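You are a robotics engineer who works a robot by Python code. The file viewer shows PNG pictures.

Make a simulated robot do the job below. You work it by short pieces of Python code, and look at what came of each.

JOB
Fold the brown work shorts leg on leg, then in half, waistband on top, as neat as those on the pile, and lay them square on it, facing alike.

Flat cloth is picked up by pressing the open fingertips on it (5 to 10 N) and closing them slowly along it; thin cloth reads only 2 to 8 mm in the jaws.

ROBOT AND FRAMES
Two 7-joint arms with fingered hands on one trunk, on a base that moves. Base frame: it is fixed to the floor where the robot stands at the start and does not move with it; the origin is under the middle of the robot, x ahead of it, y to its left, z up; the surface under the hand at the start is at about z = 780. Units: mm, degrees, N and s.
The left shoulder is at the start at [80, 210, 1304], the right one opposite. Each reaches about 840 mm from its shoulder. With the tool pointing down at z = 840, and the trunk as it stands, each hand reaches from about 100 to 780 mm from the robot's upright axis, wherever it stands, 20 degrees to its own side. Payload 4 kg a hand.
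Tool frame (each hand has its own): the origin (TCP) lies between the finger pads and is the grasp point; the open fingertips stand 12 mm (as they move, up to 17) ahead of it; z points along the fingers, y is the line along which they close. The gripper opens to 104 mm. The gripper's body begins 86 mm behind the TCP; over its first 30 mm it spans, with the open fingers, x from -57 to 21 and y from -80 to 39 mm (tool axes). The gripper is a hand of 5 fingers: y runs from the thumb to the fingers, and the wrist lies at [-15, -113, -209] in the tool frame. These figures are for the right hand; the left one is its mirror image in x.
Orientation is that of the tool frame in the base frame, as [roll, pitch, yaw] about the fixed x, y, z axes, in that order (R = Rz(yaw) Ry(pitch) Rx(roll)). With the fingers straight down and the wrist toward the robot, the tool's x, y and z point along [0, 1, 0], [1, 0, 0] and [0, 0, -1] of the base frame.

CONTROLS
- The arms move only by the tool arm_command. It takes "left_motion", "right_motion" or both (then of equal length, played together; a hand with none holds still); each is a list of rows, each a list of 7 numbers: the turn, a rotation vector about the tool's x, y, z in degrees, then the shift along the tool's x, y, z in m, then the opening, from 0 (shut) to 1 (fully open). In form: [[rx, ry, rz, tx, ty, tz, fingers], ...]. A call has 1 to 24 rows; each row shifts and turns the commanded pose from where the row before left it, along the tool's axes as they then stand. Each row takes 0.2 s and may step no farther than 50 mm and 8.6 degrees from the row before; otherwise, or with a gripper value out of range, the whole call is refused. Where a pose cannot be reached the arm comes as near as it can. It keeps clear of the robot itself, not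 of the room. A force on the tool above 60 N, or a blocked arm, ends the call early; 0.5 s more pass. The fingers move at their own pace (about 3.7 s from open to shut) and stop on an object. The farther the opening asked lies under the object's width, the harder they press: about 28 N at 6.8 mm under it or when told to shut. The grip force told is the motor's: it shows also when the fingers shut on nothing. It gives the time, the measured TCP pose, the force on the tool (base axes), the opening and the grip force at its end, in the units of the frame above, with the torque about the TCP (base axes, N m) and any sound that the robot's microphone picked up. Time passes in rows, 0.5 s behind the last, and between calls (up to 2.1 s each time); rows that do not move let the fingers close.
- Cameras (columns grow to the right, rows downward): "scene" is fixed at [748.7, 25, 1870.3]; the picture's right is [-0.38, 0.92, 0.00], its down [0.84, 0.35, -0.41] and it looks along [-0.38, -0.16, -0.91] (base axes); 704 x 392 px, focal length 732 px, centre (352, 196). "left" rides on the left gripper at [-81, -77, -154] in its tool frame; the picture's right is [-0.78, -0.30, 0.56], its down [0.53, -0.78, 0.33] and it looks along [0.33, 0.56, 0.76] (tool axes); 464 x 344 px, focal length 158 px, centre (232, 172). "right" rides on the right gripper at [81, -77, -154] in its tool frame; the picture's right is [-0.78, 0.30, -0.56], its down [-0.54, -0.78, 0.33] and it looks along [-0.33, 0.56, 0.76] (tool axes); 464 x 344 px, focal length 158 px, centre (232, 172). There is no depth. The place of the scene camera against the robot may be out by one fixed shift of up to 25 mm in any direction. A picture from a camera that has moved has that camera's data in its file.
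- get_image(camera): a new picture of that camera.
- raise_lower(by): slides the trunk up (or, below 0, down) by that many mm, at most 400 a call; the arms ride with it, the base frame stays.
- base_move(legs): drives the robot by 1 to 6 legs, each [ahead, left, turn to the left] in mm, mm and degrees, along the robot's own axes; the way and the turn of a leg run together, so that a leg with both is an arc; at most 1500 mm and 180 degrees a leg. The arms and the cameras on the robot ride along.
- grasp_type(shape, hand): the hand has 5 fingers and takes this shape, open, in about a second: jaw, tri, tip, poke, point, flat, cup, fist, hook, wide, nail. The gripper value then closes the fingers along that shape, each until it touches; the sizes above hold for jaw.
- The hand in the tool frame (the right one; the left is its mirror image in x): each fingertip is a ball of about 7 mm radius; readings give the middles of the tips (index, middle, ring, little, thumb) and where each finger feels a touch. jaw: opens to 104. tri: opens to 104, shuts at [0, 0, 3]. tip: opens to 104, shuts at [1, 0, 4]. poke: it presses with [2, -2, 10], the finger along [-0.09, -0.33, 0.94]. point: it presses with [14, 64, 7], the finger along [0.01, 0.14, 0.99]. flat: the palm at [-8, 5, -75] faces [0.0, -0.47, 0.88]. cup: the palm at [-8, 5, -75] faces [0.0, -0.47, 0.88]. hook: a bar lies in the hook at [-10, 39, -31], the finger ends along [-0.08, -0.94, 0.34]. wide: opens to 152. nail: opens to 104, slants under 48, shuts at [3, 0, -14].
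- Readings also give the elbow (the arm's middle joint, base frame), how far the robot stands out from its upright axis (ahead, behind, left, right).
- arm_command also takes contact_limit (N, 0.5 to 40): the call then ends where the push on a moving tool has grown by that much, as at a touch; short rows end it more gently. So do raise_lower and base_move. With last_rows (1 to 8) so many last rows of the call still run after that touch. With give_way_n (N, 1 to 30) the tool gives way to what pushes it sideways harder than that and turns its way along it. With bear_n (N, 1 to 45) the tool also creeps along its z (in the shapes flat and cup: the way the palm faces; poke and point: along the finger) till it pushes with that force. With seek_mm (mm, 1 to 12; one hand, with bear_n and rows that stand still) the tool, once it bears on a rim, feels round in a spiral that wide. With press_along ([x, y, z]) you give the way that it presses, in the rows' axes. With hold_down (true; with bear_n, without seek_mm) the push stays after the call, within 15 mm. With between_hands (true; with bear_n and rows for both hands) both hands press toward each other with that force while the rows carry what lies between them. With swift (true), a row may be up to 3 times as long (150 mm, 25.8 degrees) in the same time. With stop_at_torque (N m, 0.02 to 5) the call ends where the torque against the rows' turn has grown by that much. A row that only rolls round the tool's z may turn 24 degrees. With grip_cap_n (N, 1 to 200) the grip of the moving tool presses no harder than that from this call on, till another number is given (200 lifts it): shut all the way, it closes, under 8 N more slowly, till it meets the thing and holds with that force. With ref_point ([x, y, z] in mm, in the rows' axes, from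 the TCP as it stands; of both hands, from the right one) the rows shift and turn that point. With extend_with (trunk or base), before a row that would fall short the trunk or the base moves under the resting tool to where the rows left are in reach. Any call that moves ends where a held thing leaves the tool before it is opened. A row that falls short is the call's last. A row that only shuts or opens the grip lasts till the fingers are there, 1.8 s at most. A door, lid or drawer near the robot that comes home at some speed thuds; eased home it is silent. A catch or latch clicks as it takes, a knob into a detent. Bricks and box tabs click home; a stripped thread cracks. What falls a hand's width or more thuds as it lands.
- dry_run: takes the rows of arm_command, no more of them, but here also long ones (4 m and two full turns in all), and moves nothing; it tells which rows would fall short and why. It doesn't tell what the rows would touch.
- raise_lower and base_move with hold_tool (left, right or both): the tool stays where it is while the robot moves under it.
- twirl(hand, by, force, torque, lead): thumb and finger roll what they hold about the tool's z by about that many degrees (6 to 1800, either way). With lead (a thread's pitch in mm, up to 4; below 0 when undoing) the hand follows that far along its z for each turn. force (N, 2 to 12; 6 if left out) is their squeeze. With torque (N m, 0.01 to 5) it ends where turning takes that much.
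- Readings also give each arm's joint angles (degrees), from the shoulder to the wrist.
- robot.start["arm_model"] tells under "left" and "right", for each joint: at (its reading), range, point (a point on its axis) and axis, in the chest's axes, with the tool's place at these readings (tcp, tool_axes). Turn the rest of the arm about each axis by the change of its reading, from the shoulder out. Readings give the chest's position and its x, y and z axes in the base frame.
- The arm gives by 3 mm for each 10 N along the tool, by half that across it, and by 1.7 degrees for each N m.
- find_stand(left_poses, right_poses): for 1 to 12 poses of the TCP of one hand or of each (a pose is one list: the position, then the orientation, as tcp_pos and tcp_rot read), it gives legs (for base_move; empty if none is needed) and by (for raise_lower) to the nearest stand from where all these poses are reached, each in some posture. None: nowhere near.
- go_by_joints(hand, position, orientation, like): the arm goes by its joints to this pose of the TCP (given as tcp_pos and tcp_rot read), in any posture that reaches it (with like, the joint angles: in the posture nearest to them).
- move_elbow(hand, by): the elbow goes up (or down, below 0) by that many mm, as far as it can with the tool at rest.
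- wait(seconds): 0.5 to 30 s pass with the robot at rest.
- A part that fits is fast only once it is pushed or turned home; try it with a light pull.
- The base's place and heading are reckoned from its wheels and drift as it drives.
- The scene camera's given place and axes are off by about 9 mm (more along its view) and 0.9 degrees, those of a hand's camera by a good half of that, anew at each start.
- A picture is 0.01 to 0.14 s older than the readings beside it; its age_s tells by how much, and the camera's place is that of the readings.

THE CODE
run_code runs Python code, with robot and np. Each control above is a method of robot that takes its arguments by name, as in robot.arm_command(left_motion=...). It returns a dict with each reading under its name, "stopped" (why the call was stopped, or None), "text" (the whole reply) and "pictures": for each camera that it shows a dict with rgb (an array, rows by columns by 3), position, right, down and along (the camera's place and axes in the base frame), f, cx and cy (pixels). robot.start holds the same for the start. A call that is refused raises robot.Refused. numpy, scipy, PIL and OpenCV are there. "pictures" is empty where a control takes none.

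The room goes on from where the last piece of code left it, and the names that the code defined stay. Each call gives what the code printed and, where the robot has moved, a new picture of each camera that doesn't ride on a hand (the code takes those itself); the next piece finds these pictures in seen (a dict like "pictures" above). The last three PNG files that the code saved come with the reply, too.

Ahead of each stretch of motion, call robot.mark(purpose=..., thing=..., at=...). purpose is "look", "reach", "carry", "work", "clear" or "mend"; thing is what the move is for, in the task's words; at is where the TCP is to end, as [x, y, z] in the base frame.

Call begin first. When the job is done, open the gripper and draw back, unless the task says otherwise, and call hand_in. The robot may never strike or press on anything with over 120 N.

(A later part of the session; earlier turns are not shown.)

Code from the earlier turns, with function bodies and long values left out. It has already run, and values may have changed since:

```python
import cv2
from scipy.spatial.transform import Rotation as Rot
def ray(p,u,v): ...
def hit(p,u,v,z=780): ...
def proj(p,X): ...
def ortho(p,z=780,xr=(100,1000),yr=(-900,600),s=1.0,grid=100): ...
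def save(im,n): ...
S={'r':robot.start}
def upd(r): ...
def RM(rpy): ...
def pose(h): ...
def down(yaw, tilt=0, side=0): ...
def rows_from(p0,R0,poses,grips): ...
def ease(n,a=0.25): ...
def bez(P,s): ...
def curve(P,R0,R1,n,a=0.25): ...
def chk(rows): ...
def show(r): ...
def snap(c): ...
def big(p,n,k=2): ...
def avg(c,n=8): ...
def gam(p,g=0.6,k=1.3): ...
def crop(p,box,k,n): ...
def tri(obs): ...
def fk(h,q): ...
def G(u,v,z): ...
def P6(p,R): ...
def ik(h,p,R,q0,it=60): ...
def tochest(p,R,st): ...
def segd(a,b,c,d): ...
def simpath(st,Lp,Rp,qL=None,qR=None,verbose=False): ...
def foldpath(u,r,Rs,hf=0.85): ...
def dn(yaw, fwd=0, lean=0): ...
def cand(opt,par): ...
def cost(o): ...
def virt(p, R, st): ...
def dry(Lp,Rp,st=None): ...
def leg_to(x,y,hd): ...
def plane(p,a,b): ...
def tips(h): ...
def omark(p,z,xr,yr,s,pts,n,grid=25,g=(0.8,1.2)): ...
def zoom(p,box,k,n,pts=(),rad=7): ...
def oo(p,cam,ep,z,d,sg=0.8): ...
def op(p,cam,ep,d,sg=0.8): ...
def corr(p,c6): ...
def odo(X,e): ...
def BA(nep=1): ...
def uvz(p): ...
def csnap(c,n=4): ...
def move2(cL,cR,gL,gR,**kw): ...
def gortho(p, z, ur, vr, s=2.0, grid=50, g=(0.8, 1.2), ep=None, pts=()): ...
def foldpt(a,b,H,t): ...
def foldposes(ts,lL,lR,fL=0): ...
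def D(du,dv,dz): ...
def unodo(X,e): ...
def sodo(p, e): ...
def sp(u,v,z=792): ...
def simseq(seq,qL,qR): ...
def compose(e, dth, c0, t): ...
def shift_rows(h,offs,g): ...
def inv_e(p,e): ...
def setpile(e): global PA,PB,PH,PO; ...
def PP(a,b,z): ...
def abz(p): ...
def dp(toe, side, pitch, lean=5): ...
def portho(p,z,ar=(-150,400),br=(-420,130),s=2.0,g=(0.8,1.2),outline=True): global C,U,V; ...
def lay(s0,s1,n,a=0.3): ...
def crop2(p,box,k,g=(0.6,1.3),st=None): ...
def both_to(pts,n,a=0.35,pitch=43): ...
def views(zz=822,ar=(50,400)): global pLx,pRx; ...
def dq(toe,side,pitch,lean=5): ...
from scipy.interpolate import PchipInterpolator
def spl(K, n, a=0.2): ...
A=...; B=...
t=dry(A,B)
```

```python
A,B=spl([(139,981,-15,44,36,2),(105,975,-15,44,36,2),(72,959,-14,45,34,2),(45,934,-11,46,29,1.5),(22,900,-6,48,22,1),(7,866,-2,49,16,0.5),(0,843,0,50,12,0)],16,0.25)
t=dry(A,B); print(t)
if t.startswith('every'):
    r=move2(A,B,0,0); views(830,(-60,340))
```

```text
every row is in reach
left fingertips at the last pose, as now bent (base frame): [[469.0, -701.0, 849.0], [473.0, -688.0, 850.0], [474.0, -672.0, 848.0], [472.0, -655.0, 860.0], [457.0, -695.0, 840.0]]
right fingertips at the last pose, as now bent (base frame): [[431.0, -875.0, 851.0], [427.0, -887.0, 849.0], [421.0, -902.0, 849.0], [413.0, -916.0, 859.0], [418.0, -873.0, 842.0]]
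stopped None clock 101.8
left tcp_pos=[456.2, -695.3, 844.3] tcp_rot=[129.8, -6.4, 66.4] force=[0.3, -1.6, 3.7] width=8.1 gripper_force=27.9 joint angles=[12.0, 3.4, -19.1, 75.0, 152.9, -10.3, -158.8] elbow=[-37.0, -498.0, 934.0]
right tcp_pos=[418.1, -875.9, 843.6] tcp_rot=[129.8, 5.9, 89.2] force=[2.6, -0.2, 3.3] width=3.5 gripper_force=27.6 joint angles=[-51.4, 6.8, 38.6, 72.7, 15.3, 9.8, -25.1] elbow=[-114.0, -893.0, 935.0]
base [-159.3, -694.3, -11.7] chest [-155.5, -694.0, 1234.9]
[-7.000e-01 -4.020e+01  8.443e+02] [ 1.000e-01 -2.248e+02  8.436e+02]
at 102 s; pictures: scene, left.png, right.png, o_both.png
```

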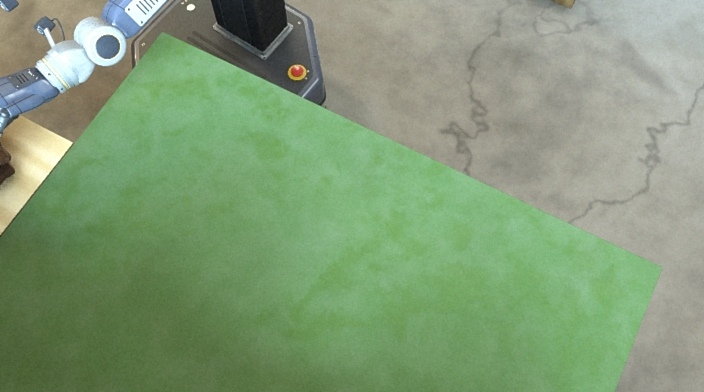

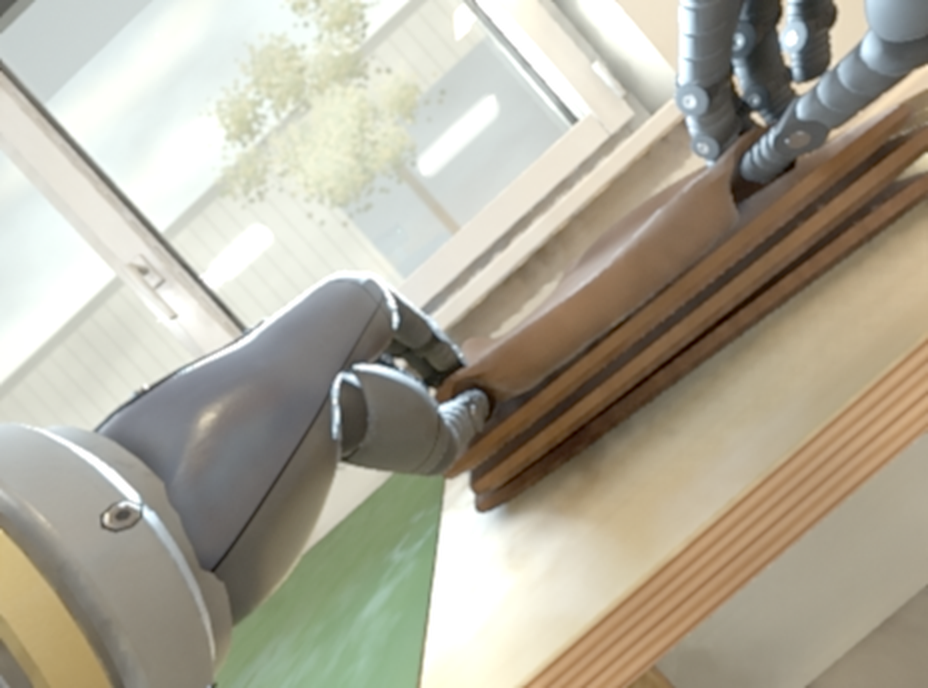

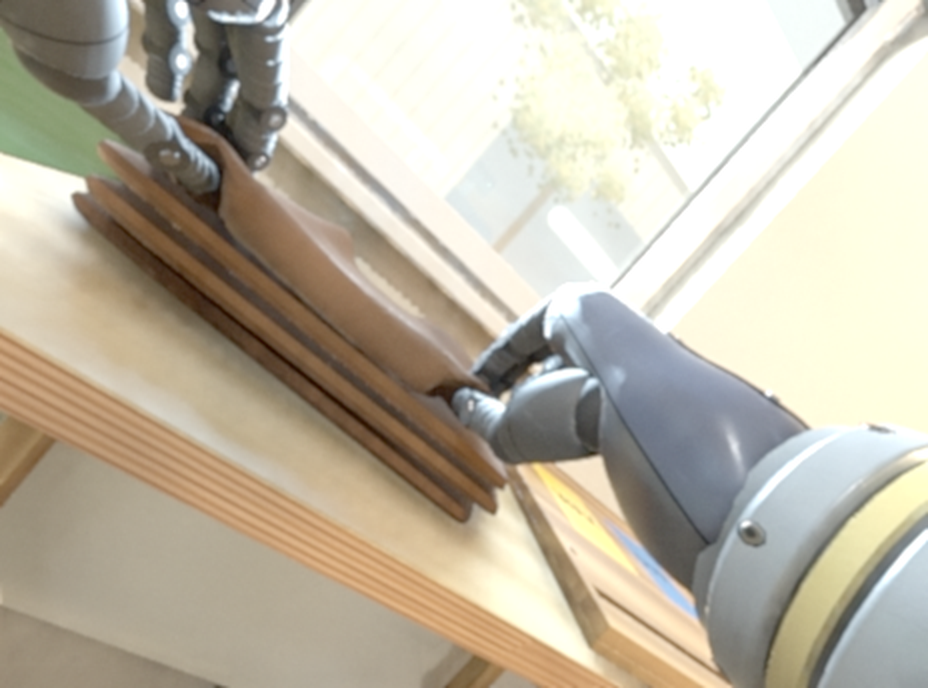

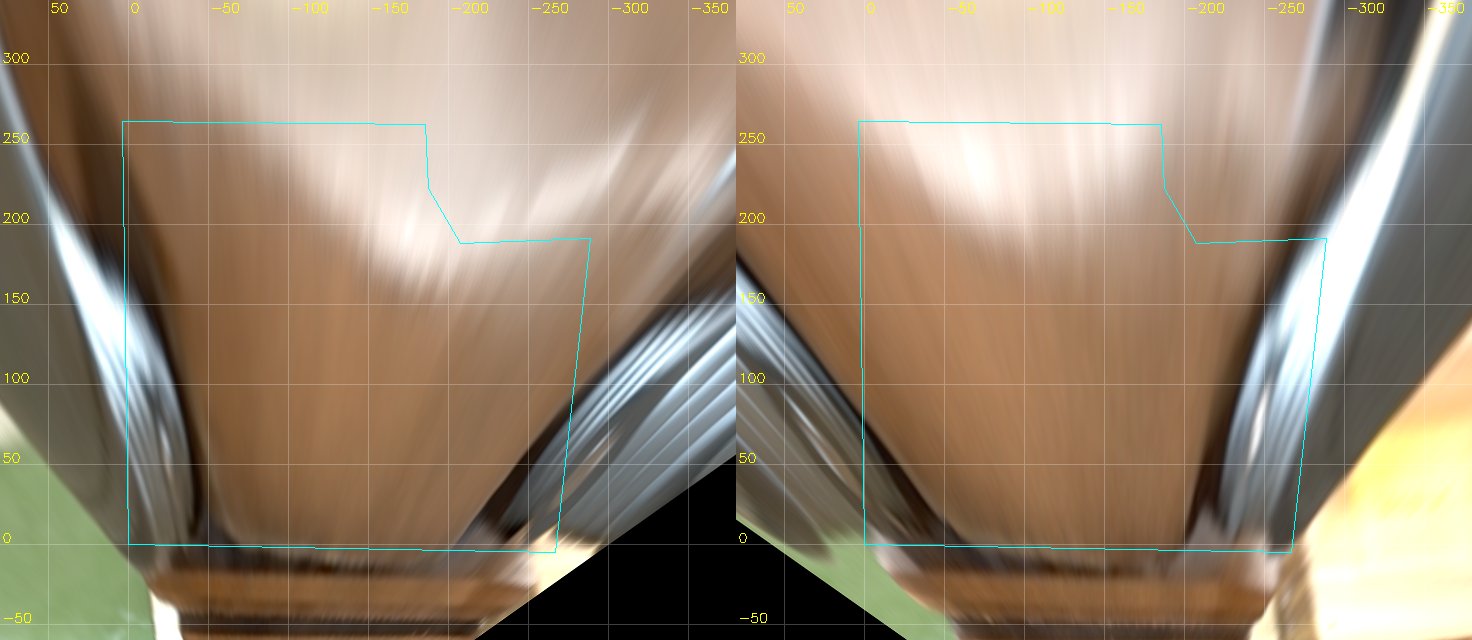

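```python
print(S['r']['text'])
print(abz(pLx['position']),abz(pRx['position']))
def rectify(p,f=420,W=1100,H=520,pitch=12):
    # level view looking along the pile
    al=PA*np.cos(np.radians(pitch))-np.array([0,0,1])*np.sin(np.radians(pitch)); ri=-PB; dn_=np.cross(al,ri)
    uu,vv=np.meshgrid(np.arange(W)-W/2,np.arange(H)-H/2)
    d=al*f+uu[...,None]*ri+vv[...,None]*dn_
    uv,zc=proj(p,p['position']+d); uv[zc<=0]=-10
    q=dict(position=p['position'],along=al,right=ri,down=dn_,f=f,cx=W/2,cy=H/2)
    q['rgb']=cv2.remap(gam(p,0.8,1.25)['rgb'],(uv[...,0]-.5).astype(np.float32),(uv[...,1]-.5).astype(np.float32),cv2.INTER_CUBIC)
    return q
qL=rectify(pLx,520); qR=rectify(pRx,520)
save(np.vstack([qL['rgb'],qR['rgb']]),'c1.png')
psx=csnap('scene',6); crop(gam(psx,0.7,1.2),(0,90,90,220),8,'c2.png')
```

```text
clock: 101.8
left_tcp_pos: [456.2, -695.3, 844.3]
left_tcp_rot: [129.8, -6.4, 66.4]
left_force: [0.3, -1.6, 3.7]
left_ft_torque: [-0.07, -0.28, -0.04]
left_width: 8.1
left_gripper_force: 27.9
left_shape: jaw
left_fingertips: [[-1.0, 14.4, 4.5], [12.6, 11.8, 3.1], [27.5, 7.8, 1.4], [42.9, 7.9, -11.7], [-0.8, -1.9, -1.3]]
left_joint angles: [12.0, 3.4, -19.1, 75.0, 152.9, -10.3, -158.8]
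left_elbow: [-37.0, -498.0, 934.0]
right_tcp_pos: [418.1, -875.9, 843.6]
right_tcp_rot: [129.8, 5.9, 89.2]
right_force: [2.6, -0.2, 3.3]
right_ft_torque: [-0.02, 0.06, 0.41]
right_width: 3.5
right_gripper_force: 27.6
right_shape: jaw
right_fingertips: [[1.4, 13.8, 3.9], [-11.4, 9.0, 2.1], [-26.4, 4.4, 0.0], [-41.2, 5.5, -11.3], [2.2, -1.5, -0.5]]
right_joint angles: [-51.4, 6.8, 38.6, 72.7, 15.3, 9.8, -25.1]
right_elbow: [-114.0, -893.0, 935.0]
left joints allow a turn about the tool's z of: [0.0, 0.0]
right joints allow a turn about the tool's z of: [300.0, 0.0]
trunk travel left (down, up): [-610.0, 230.0]
robot x, y, heading: [-159.3, -694.3, -11.7]
stands out: [630.0, 270.0, 290.0, 300.0]
chest position: [-155.5, -694.0, 1234.9]
chest axes: [[0.9792, -0.2027, -0.0014], [0.2027, 0.9792, 0.0], [0.0014, -0.0003, 1.0]]
[-173.1  -86.9  876.8] [-180.  -169.8  873.2]
at 102 s; pictures: c1.png, c2.png
```

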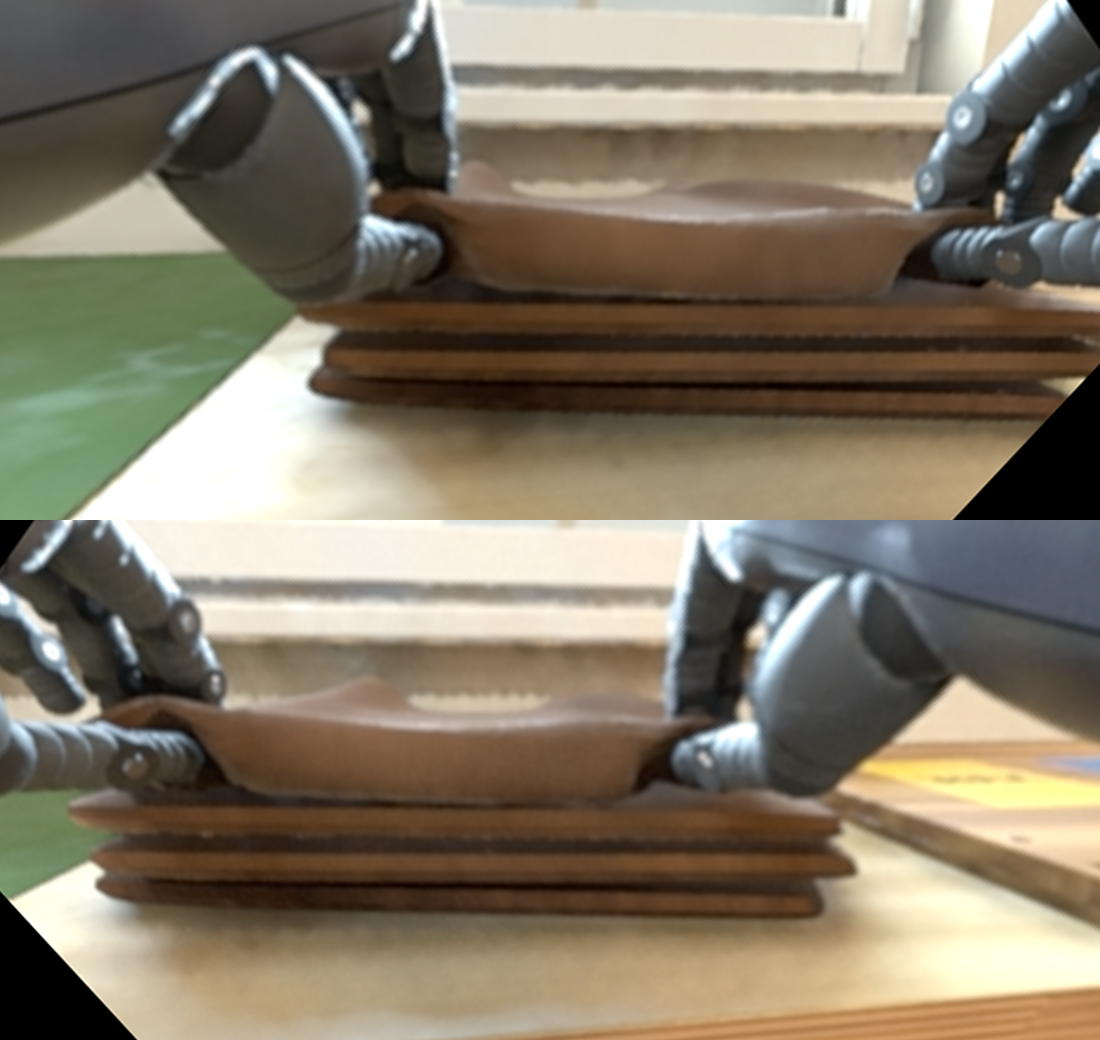

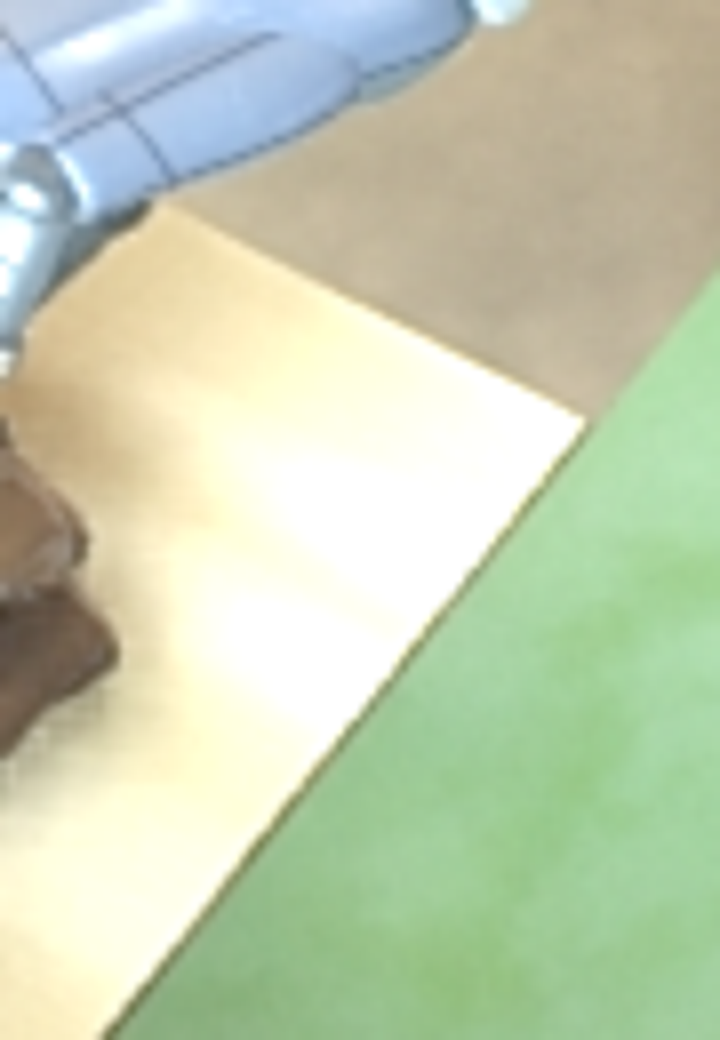

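```python
for nm,a,b in [('pile NL',(300,313),(68,288)),('pile 2 NL',(322,358),(92,337)),('pile 3 NL',(307,383),(96,366)),('nose L',(480,285),(243,268)),('nose R',(888,293),(630,273)),('far peak',(470,162),(375,158)),('hump',(735,180),(600,174)),('ridge L',(372,205),(100,198))]:
    X,e=tri([(qL,*a),(qR,*b)]); print(nm,abz(X),e)
for z in [815,820,825]: print(z,'NR',abz(hit(qR,838,300,z)),'mid edge',abz(hit(qR,440,290,z)),'nose',abz(hit(qR,440,277,z)))
```

```text
pile NL [ -8.4  -4.7 825.4] [1.5, 1.5]
pile 2 NL [ -9.  -10.4 808.9] [0.6, 0.6]
pile 3 NL [  4.5   2.4 792.8] [0.0, 0.0]
nose L [ -4.7 -63.5 832.8] [0.3, 0.3]
nose R [ -10.1 -196.6  831.9] [0.7, 0.7]
far peak [277.  -18.8 866.2] [0.2, 0.2]
hump [ 151.7 -201.3  858.2] [0.1, 0.1]
ridge L [-25.1 -36.2 860.2] [1.1, 1.1]
815 NR [  17.7 -283.6  815. ] mid edge [  32.7 -123.2  815. ] nose [  55.6 -118.4  815. ]
820 NR [ 7.000e-01 -2.738e+02  8.200e+02] mid edge [  14.4 -127.2  820. ] nose [  35.4 -122.9  820. ]
825 NR [ -16.3 -264.   825. ] mid edge [  -3.9 -131.2  825. ] nose [  15.1 -127.3  825. ]
at 102 s; pictures: none, as the robot has not moved
```

```python
pL,RL=pose('left'); pR,RR=pose('right')
Z=np.array([0,0,1.])
offs=[(4,-1),(9,-1),(10,1),(10,3),(10,5),(9,7),(8,9),(6,11),(3,13),(-2,15),(-10,17),(-22,19),(-38,22),(-52,28)]
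g=[0,0,.07,.125,.18,.235,.29,.345,.40,.455,.48,.48,.48,.48]
A=[(pL+a*PA+z*Z,RL) for a,z in offs]; B=[(pR+a*PA+z*Z,RR) for a,z in offs]
lookL=(PP(10,30,1040),dq(15,1,5)); lookR=(PP(10,-310,1040),dq(15,-1,5))
A2=curve([A[-1][0],PP(-75,-30,930),lookL[0]],RL,lookL[1],10,0.25); B2=curve([B[-1][0],PP(-75,-240,930),lookR[0]],RR,lookR[1],10,0.25)
rl=rows_from(pL,RL,A+A2,g+[0.48]*10); rr=rows_from(pR,RR,B+B2,g+[0.48]*10); print(chk(rl),chk(rr))
print(robot.dry_run(left_motion=rl,right_motion=rr)['text'])
```

```text
(np.float64(5.95), np.float64(26.2), 24) (np.float64(5.93), np.float64(27.0), 24)
right hand would fall short: row 20, 21, 22, 23, 24 (row 20: joint 1 at its end (1 is at the shoulder); short by 28.0 mm and 6.0 degrees; another posture of the arm reaches the last pose; with extend_with the robot looks for a place from which the rows are in reach)
left fingertips at the last pose, as now bent (base frame): [[497.0, -634.0, 1034.0], [501.0, -622.0, 1034.0], [504.0, -605.0, 1034.0], [510.0, -591.0, 1046.0], [482.0, -627.0, 1037.0]]
right fingertips at the last pose, as now bent (base frame): [[424.0, -959.0, 1037.0], [420.0, -972.0, 1036.0], [416.0, -988.0, 1038.0], [417.0, -1003.0, 1049.0], [409.0, -958.0, 1039.0]]
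at 102 s; pictures: scene
```

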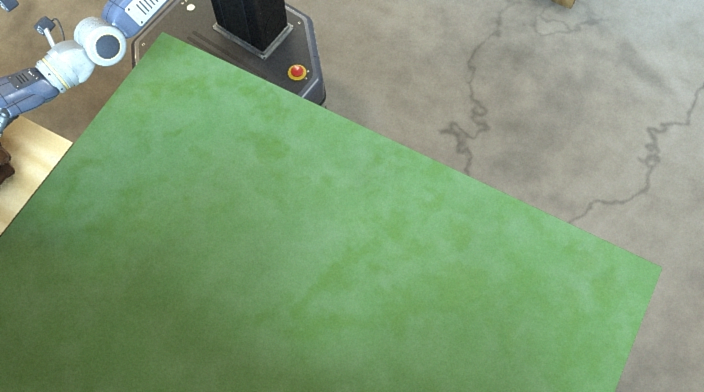

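```python
robot.mark(purpose="clear",thing="let go of the shorts on the pile",at=[float(x) for x in A[-1][0]])
r=move2(A,B,g,g)
pLx=csnap('left',8); pRx=csnap('right',8)
qL=rectify(pLx,620,pitch=14); qR=rectify(pRx,620,pitch=14)
save(np.vstack([qL['rgb'],qR['rgb']]),'c1.png')
```

```text
stopped None clock 106.0
left tcp_pos=[408.4, -683.7, 869.6] tcp_rot=[129.7, -6.0, 66.5] force=[-0.7, 2.0, 0.0] width=49.7 gripper_force=0.0 joint angles=[3.4, -6.7, -8.8, 88.7, 130.5, -8.1, -138.0] elbow=[-90.0, -493.0, 940.0]
right tcp_pos=[368.0, -865.0, 870.8] tcp_rot=[130.0, 5.9, 89.0] force=[1.8, -2.9, 0.1] width=49.7 gripper_force=0.2 joint angles=[-92.5, -10.1, 60.5, 87.1, 86.6, 21.2, -81.7] elbow=[-148.0, -974.0, 942.0]
base [-159.3, -694.3, -11.7] chest [-155.1, -694.0, 1235.2]
at 106 s; pictures: scene, c1.png
```

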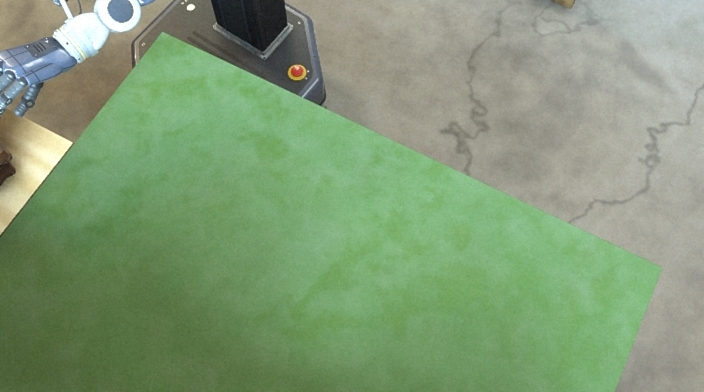

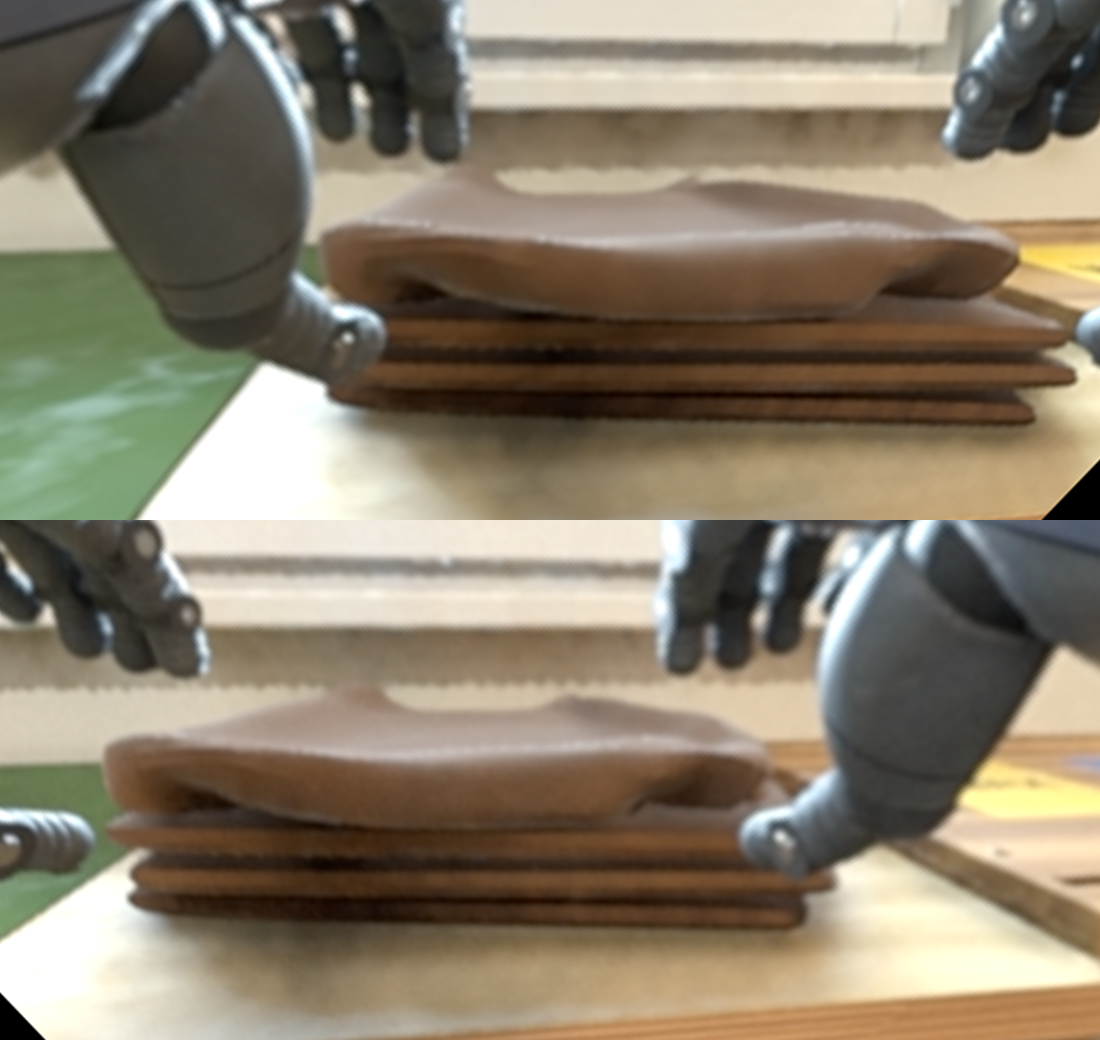

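```python
robot.mark(purpose="clear",thing="draw back from the pile",at=[float(x) for x in pose('left')[0]+[0,0,170]])
r=upd(robot.raise_lower(by=170)); show(r)
pL,RL=pose('left'); pR,RR=pose('right')
lookL=(PP(70,10,1050),dq(25,1,0))
A2=curve([pL,lookL[0]],RL,lookL[1],10,0.25); print(chk(rows_from(pL,RL,A2,[0.48]*10)))
t=dry(A2,None); print(t)
lookR=(PP(60,-330,1050),dq(25,-1,0))
B2=curve([pR,PP(60,-250,1045),lookR[0]],RR,lookR[1],10,0.25); print(dry(None,B2))
```

```text
stopped None clock 108.7
left tcp_pos=[408.2, -684.2, 1038.7] tcp_rot=[129.7, -6.0, 66.5] force=[-0.7, 1.6, -1.4] width=49.7 gripper_force=0.0 joint angles=[1.4, -6.7, -7.1, 88.6, 133.0, -8.0, -140.4] elbow=[-90.0, -492.0, 1110.0]
right tcp_pos=[367.9, -865.1, 1039.8] tcp_rot=[130.0, 5.9, 89.1] force=[0.5, -3.2, 1.7] width=49.7 gripper_force=0.1 joint angles=[-92.7, -10.3, 60.4, 87.0, 86.4, 21.4, -81.2] elbow=[-148.0, -975.0, 1112.0]
base [-159.3, -694.3, -11.7] chest [-154.8, -694.1, 1405.1]
(np.float64(6.69), np.float64(17.1), 10)
every row is in reach
left fingertips at the last pose, as now bent (base frame): [[558.0, -685.0, 1048.0], [568.0, -671.0, 1047.0], [578.0, -657.0, 1049.0], [588.0, -647.0, 1060.0], [509.0, -641.0, 1046.0]]
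right hand would fall short: row 4, 5, 6, 7, 8, 9, 10 (row 4: joint 1 at its end (1 is at the shoulder); short by 11.0 mm and 3.0 degrees; another posture of the arm reaches the last pose; with extend_with the robot looks for a place from which the rows are in reach)
right fingertips at the last pose, as now bent (base frame): [[484.0, -978.0, 1049.0], [487.0, -994.0, 1047.0], [492.0, -1011.0, 1050.0], [497.0, -1026.0, 1061.0], [422.0, -998.0, 1047.0]]
at 109 s; pictures: scene
```

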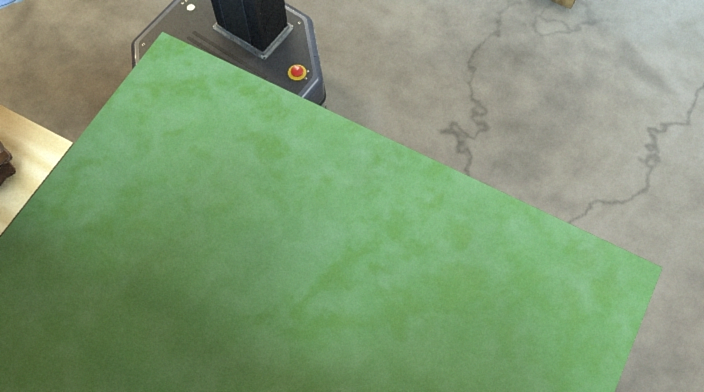

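```python
pLh=csnap('left',10); pRh=csnap('right',10)
big(gam(pLh,0.7,1.2),'left.png'); big(gam(pRh,0.7,1.2),'right.png')
save(np.hstack([portho(p,838,(-60,340),(-380,80),1.7,g=(0.75,1.5)) for p in (pLh,pRh)]),'o_both.png')
print(abz(pLh['position']),abz(pRh['position']))
```

```text
[-222.1  -86.4 1071.6] [-231.4 -169.3 1070.1]
at 109 s; pictures: left.png, right.png, o_both.png
```

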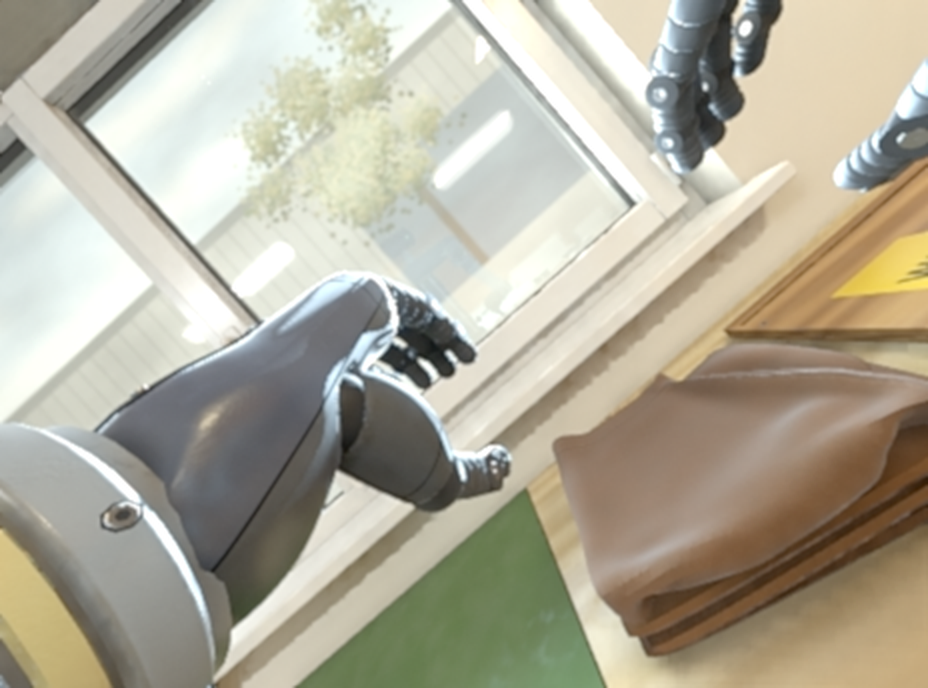

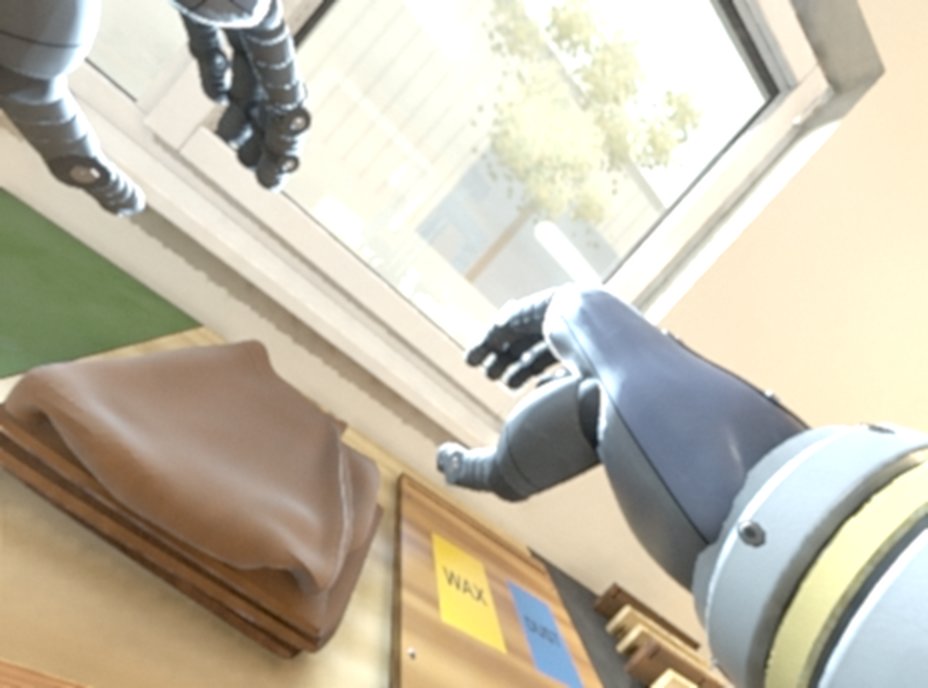

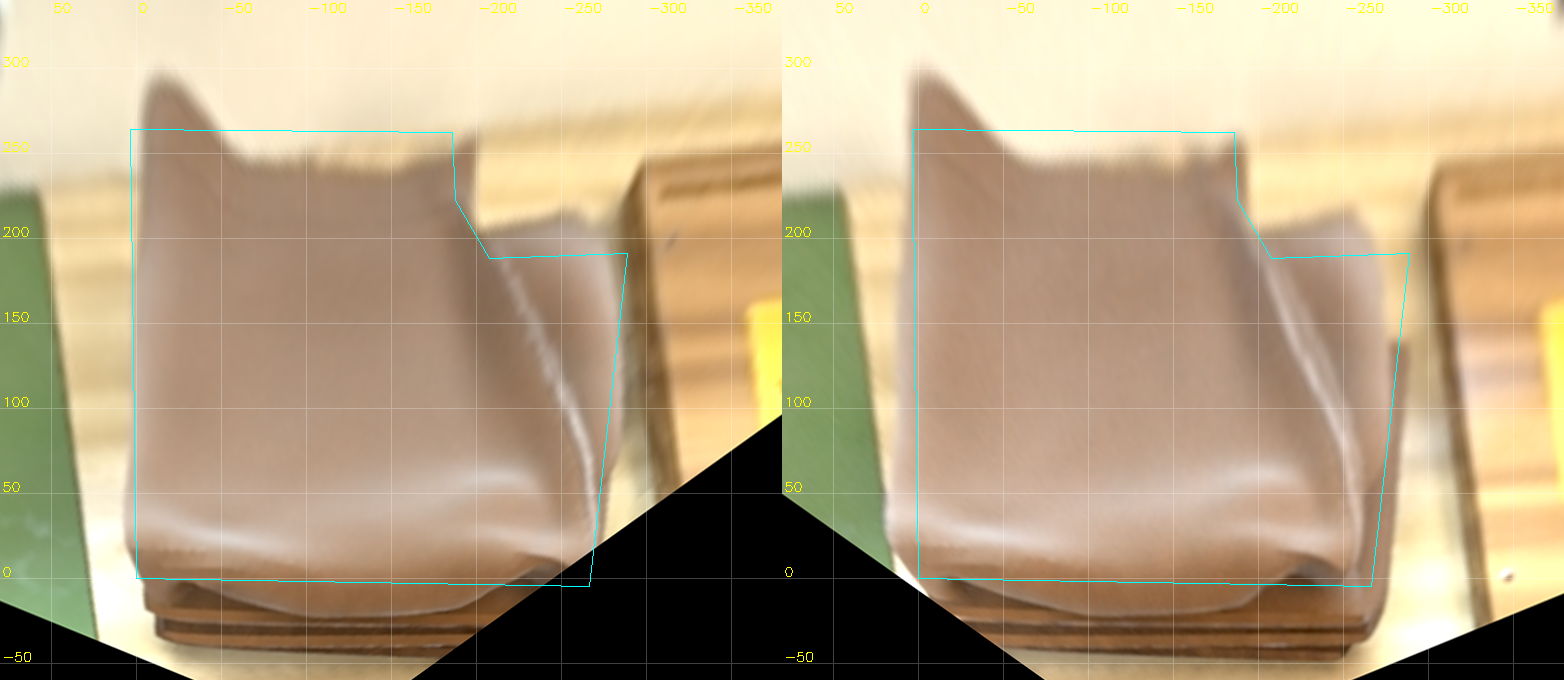

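```python
pL,RL=pose('left')
lookL=(PP(150,-50,975),dq(25,1,0))
print(abz(lookL[0]+lookL[1].apply([-81,-77,-154])))
A2=curve([pL,PP(60,-30,1030),lookL[0]],RL,lookL[1],11,0.25); print(chk(rows_from(pL,RL,A2,[0.48]*11)))
t=dry(A2,None); print(t)
if t.startswith('every'):
    robot.mark(purpose="look",thing="folded shorts on the pile",at=[float(x) for x in lookL[0]])
    r=move2(A2,None,0.48,None)
    pLt=csnap('left',12); big(gam(pLt,0.7,1.2),'left.png')
    save(portho(pLt,838,(-60,340),(-380,80),2.5,g=(0.8,1.5)),'o_left.png')
```

```text
[  46.   -77.3 1132. ]
(np.float64(6.15), np.float64(25.7), 11)
left hand would fall short: row 10, 11 (row 10: joint 4 at its end (1 is at the shoulder); short by 7.0 mm and 2.0 degrees; the last pose is in reach with the trunk moved by -50.0 mm; with extend_with the robot looks for a place from which the rows are in reach)
left fingertips at the last pose, as now bent (base frame): [[623.0, -760.0, 973.0], [633.0, -747.0, 972.0], [644.0, -733.0, 975.0], [654.0, -722.0, 985.0], [575.0, -716.0, 971.0]]
at 109 s; pictures: scene
```

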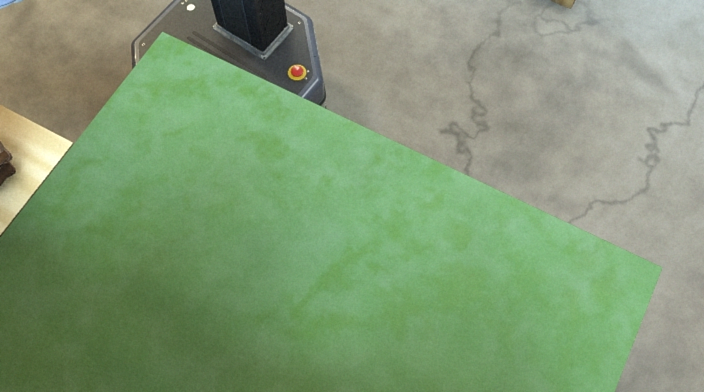

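```python
pR,RR=pose('right')
for tgt,toe,pt in [((130,-440,960),45,15),((110,-420,960),35,20)]:
  for fa in [60,110]:
    mid=PP(fa,-222,1040); Rt=dq(toe,-1,pt)
    ts_=ease(20,0.2); P=[pR,mid,mid,PP(tgt[0],-330,1020),PP(*tgt)]
    cs=curve(P,RR,RR,20,0.2); rv=(RR.inv()*Rt).as_rotvec()
    B2=[(p,RR*Rot.from_rotvec(rv*np.clip((s-0.3)/0.7,0,1))) for (p,_),s in zip(cs,ts_)]
    print(tgt,fa,chk(rows_from(pR,RR,B2,[0.48]*20)),dry(None,B2).split('\n')[0], abz(B2[-1][0]+Rt.apply([81,-77,-154])))
```

```text
(130, -440, 960) 60 (np.float64(4.09), np.float64(21.3), 20) right hand would fall short: row 18, 19 (row 18: joint 4 at its end (1 is at the shoulder); short by 10.0 mm and 2.0 degrees; the last pose is in reach with the trunk moved by -50.0 mm; with extend_with the robot looks for a place from which the rows are in reach) [ -17.7 -450.6 1079.5]
(130, -440, 960) 110 (np.float64(4.09), np.float64(22.8), 20) right hand would fall short: row 18, 19 (row 18: joint 4 at its end (1 is at the shoulder); short by 10.0 mm and 2.0 degrees; the last pose is in reach with the trunk moved by -50.0 mm; with extend_with the robot looks for a place from which the rows are in reach) [ -17.7 -450.6 1079.5]
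(110, -420, 960) 60 (np.float64(3.23), np.float64(19.6), 20) every row is in reach [ -46.1 -411.3 1068.5]
(110, -420, 960) 110 (np.float64(3.23), np.float64(21.3), 20) every row is in reach [ -46.1 -411.3 1068.5]
at 109 s; pictures: scene
```

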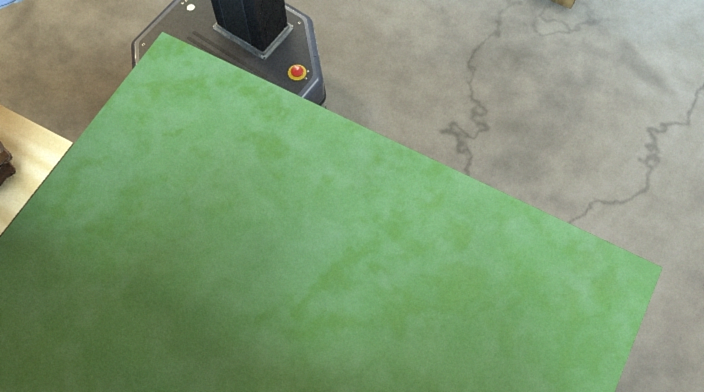

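```python
tgt=(120,-440,975); Rt=dq(42,-1,18); mid=PP(60,-222,1040); n=16
ts_=ease(n,0.2); cs=curve([pR,mid,mid,PP(tgt[0],-330,1020),PP(*tgt)],RR,RR,n,0.2); rv=(RR.inv()*Rt).as_rotvec()
B2=[(p,RR*Rot.from_rotvec(rv*np.clip((s-0.3)/0.7,0,1))) for (p,_),s in zip(cs,ts_)]
t=dry(None,B2); print(t)
if t.startswith('every'):
    robot.mark(purpose="look",thing="hem corner of the shorts on the pile",at=[float(x) for x in B2[-1][0]])
    r=move2(None,B2,None,0.48)
    pRt=csnap('right',16); big(gam(pRt,0.7,1.2),'right.png')
    save(portho(pRt,834,(-60,340),(-380,80),2.5,g=(0.8,1.5)),'o_right.png'); print(abz(pRt['position']))
```

```text
every row is in reach
right fingertips at the last pose, as now bent (base frame): [[515.0, -1090.0, 981.0], [522.0, -1105.0, 983.0], [530.0, -1119.0, 990.0], [535.0, -1131.0, 1004.0], [464.0, -1128.0, 964.0]]
stopped None clock 112.9
left tcp_pos=[407.7, -684.4, 1039.5] tcp_rot=[129.7, -6.0, 66.5] force=[-0.9, 0.7, -0.8] width=49.7 gripper_force=0.1 joint angles=[1.2, -7.0, -6.9, 89.0, 132.6, -8.0, -140.0] elbow=[-91.0, -492.0, 1110.0]
right tcp_pos=[490.7, -1112.6, 976.3] tcp_rot=[163.2, 8.5, 119.3] force=[2.3, 0.9, 1.6] width=49.7 gripper_force=0.2 joint angles=[24.6, 68.6, -132.7, 13.9, 17.0, 39.8, 72.9] elbow=[99.0, -1095.0, 1308.0]
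base [-159.3, -694.3, -11.7] chest [-153.8, -695.2, 1405.1]
[ -35.4 -441.8 1086.6]
at 113 s; pictures: scene, right.png, o_right.png
```

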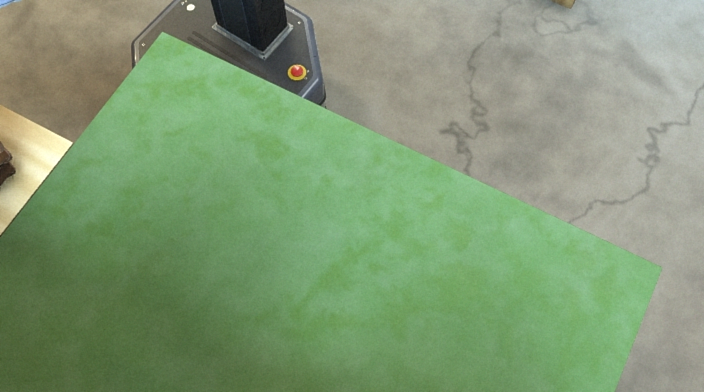

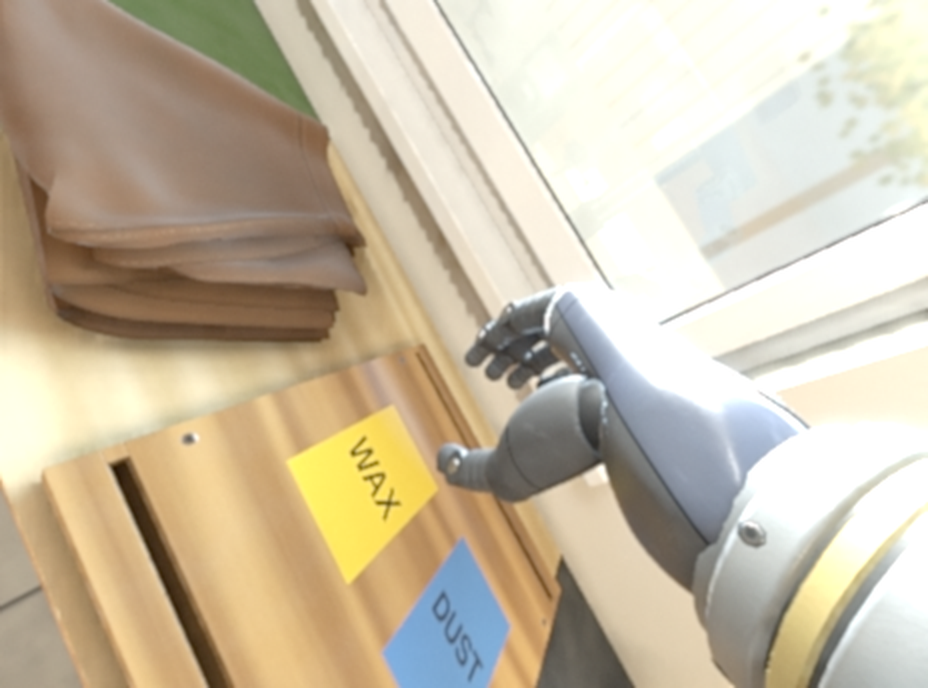

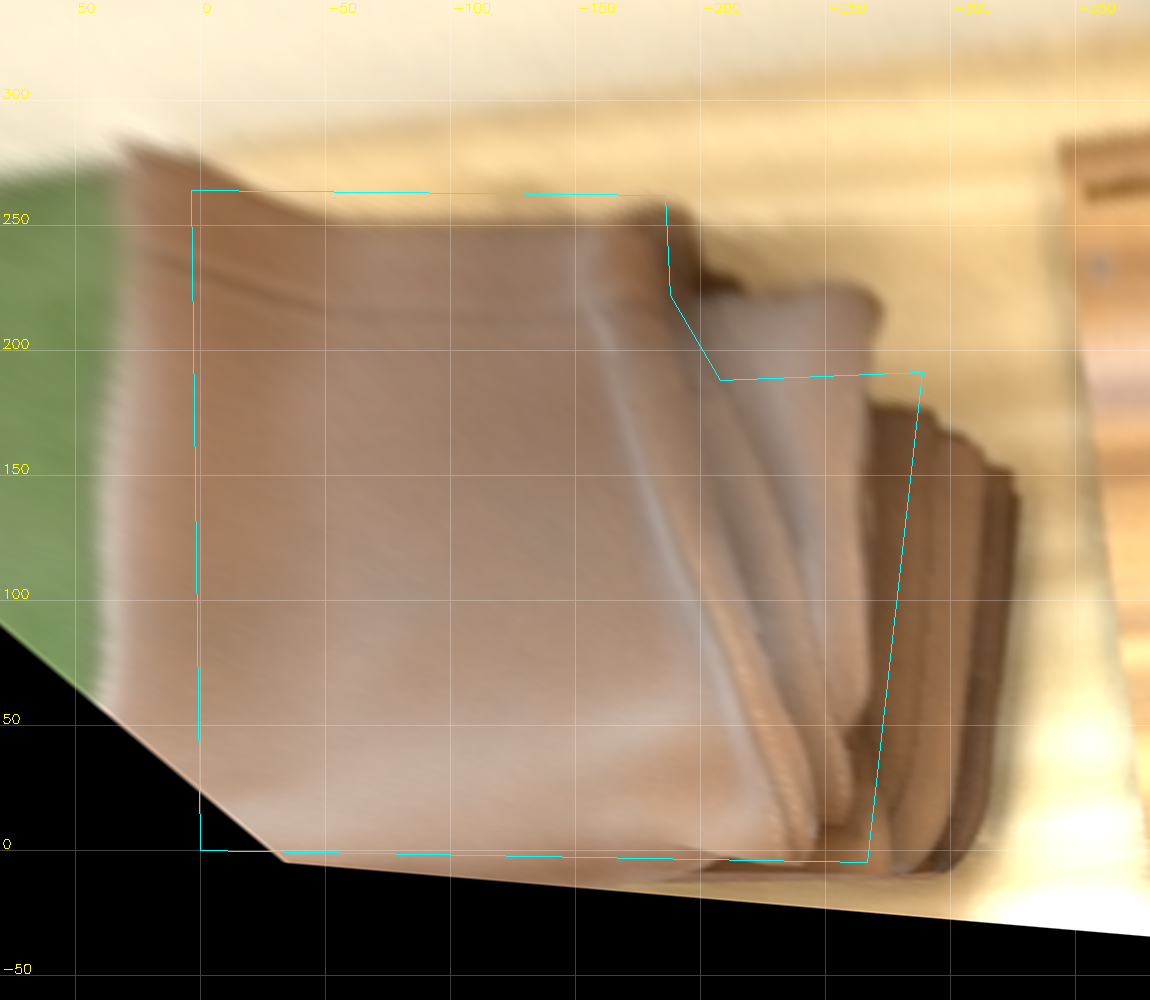

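```python
def aim(p,X,f=700,W=1200,H=600):
    al=np.array(X)-p['position']; al/=np.linalg.norm(al); ri=np.cross(al,[0,0,1]); ri/=np.linalg.norm(ri); dn_=np.cross(al,ri)
    uu,vv=np.meshgrid(np.arange(W)-W/2,np.arange(H)-H/2)
    d=al*f+uu[...,None]*ri+vv[...,None]*dn_
    uv,zc=proj(p,p['position']+d); uv[zc<=0]=-10
    q=dict(position=p['position'],along=al,right=ri,down=dn_,f=f,cx=W/2,cy=H/2)
    src=p['f32']; src=src+0.8*(src-cv2.GaussianBlur(src,(0,0),1.2))
    im=cv2.remap(src,(uv[...,0]-.5).astype(np.float32),(uv[...,1]-.5).astype(np.float32),cv2.INTER_CUBIC)
    q['rgb']=(np.clip((im-20)/190,0,1)**0.85*255).astype(np.uint8)
    return q
X=PP(130,-230,835)
q1=aim(pRt,X,1300,1100,800); q2=aim(pRh,X,1500,1100,800); q3=aim(pLh,X,1500,1100,800)
save(q1['rgb'],'c1.png'); save(q2['rgb'],'c2.png'); save(q3['rgb'],'c3.png')
```

```text
at 113 s; pictures: c1.png, c2.png, c3.png
```

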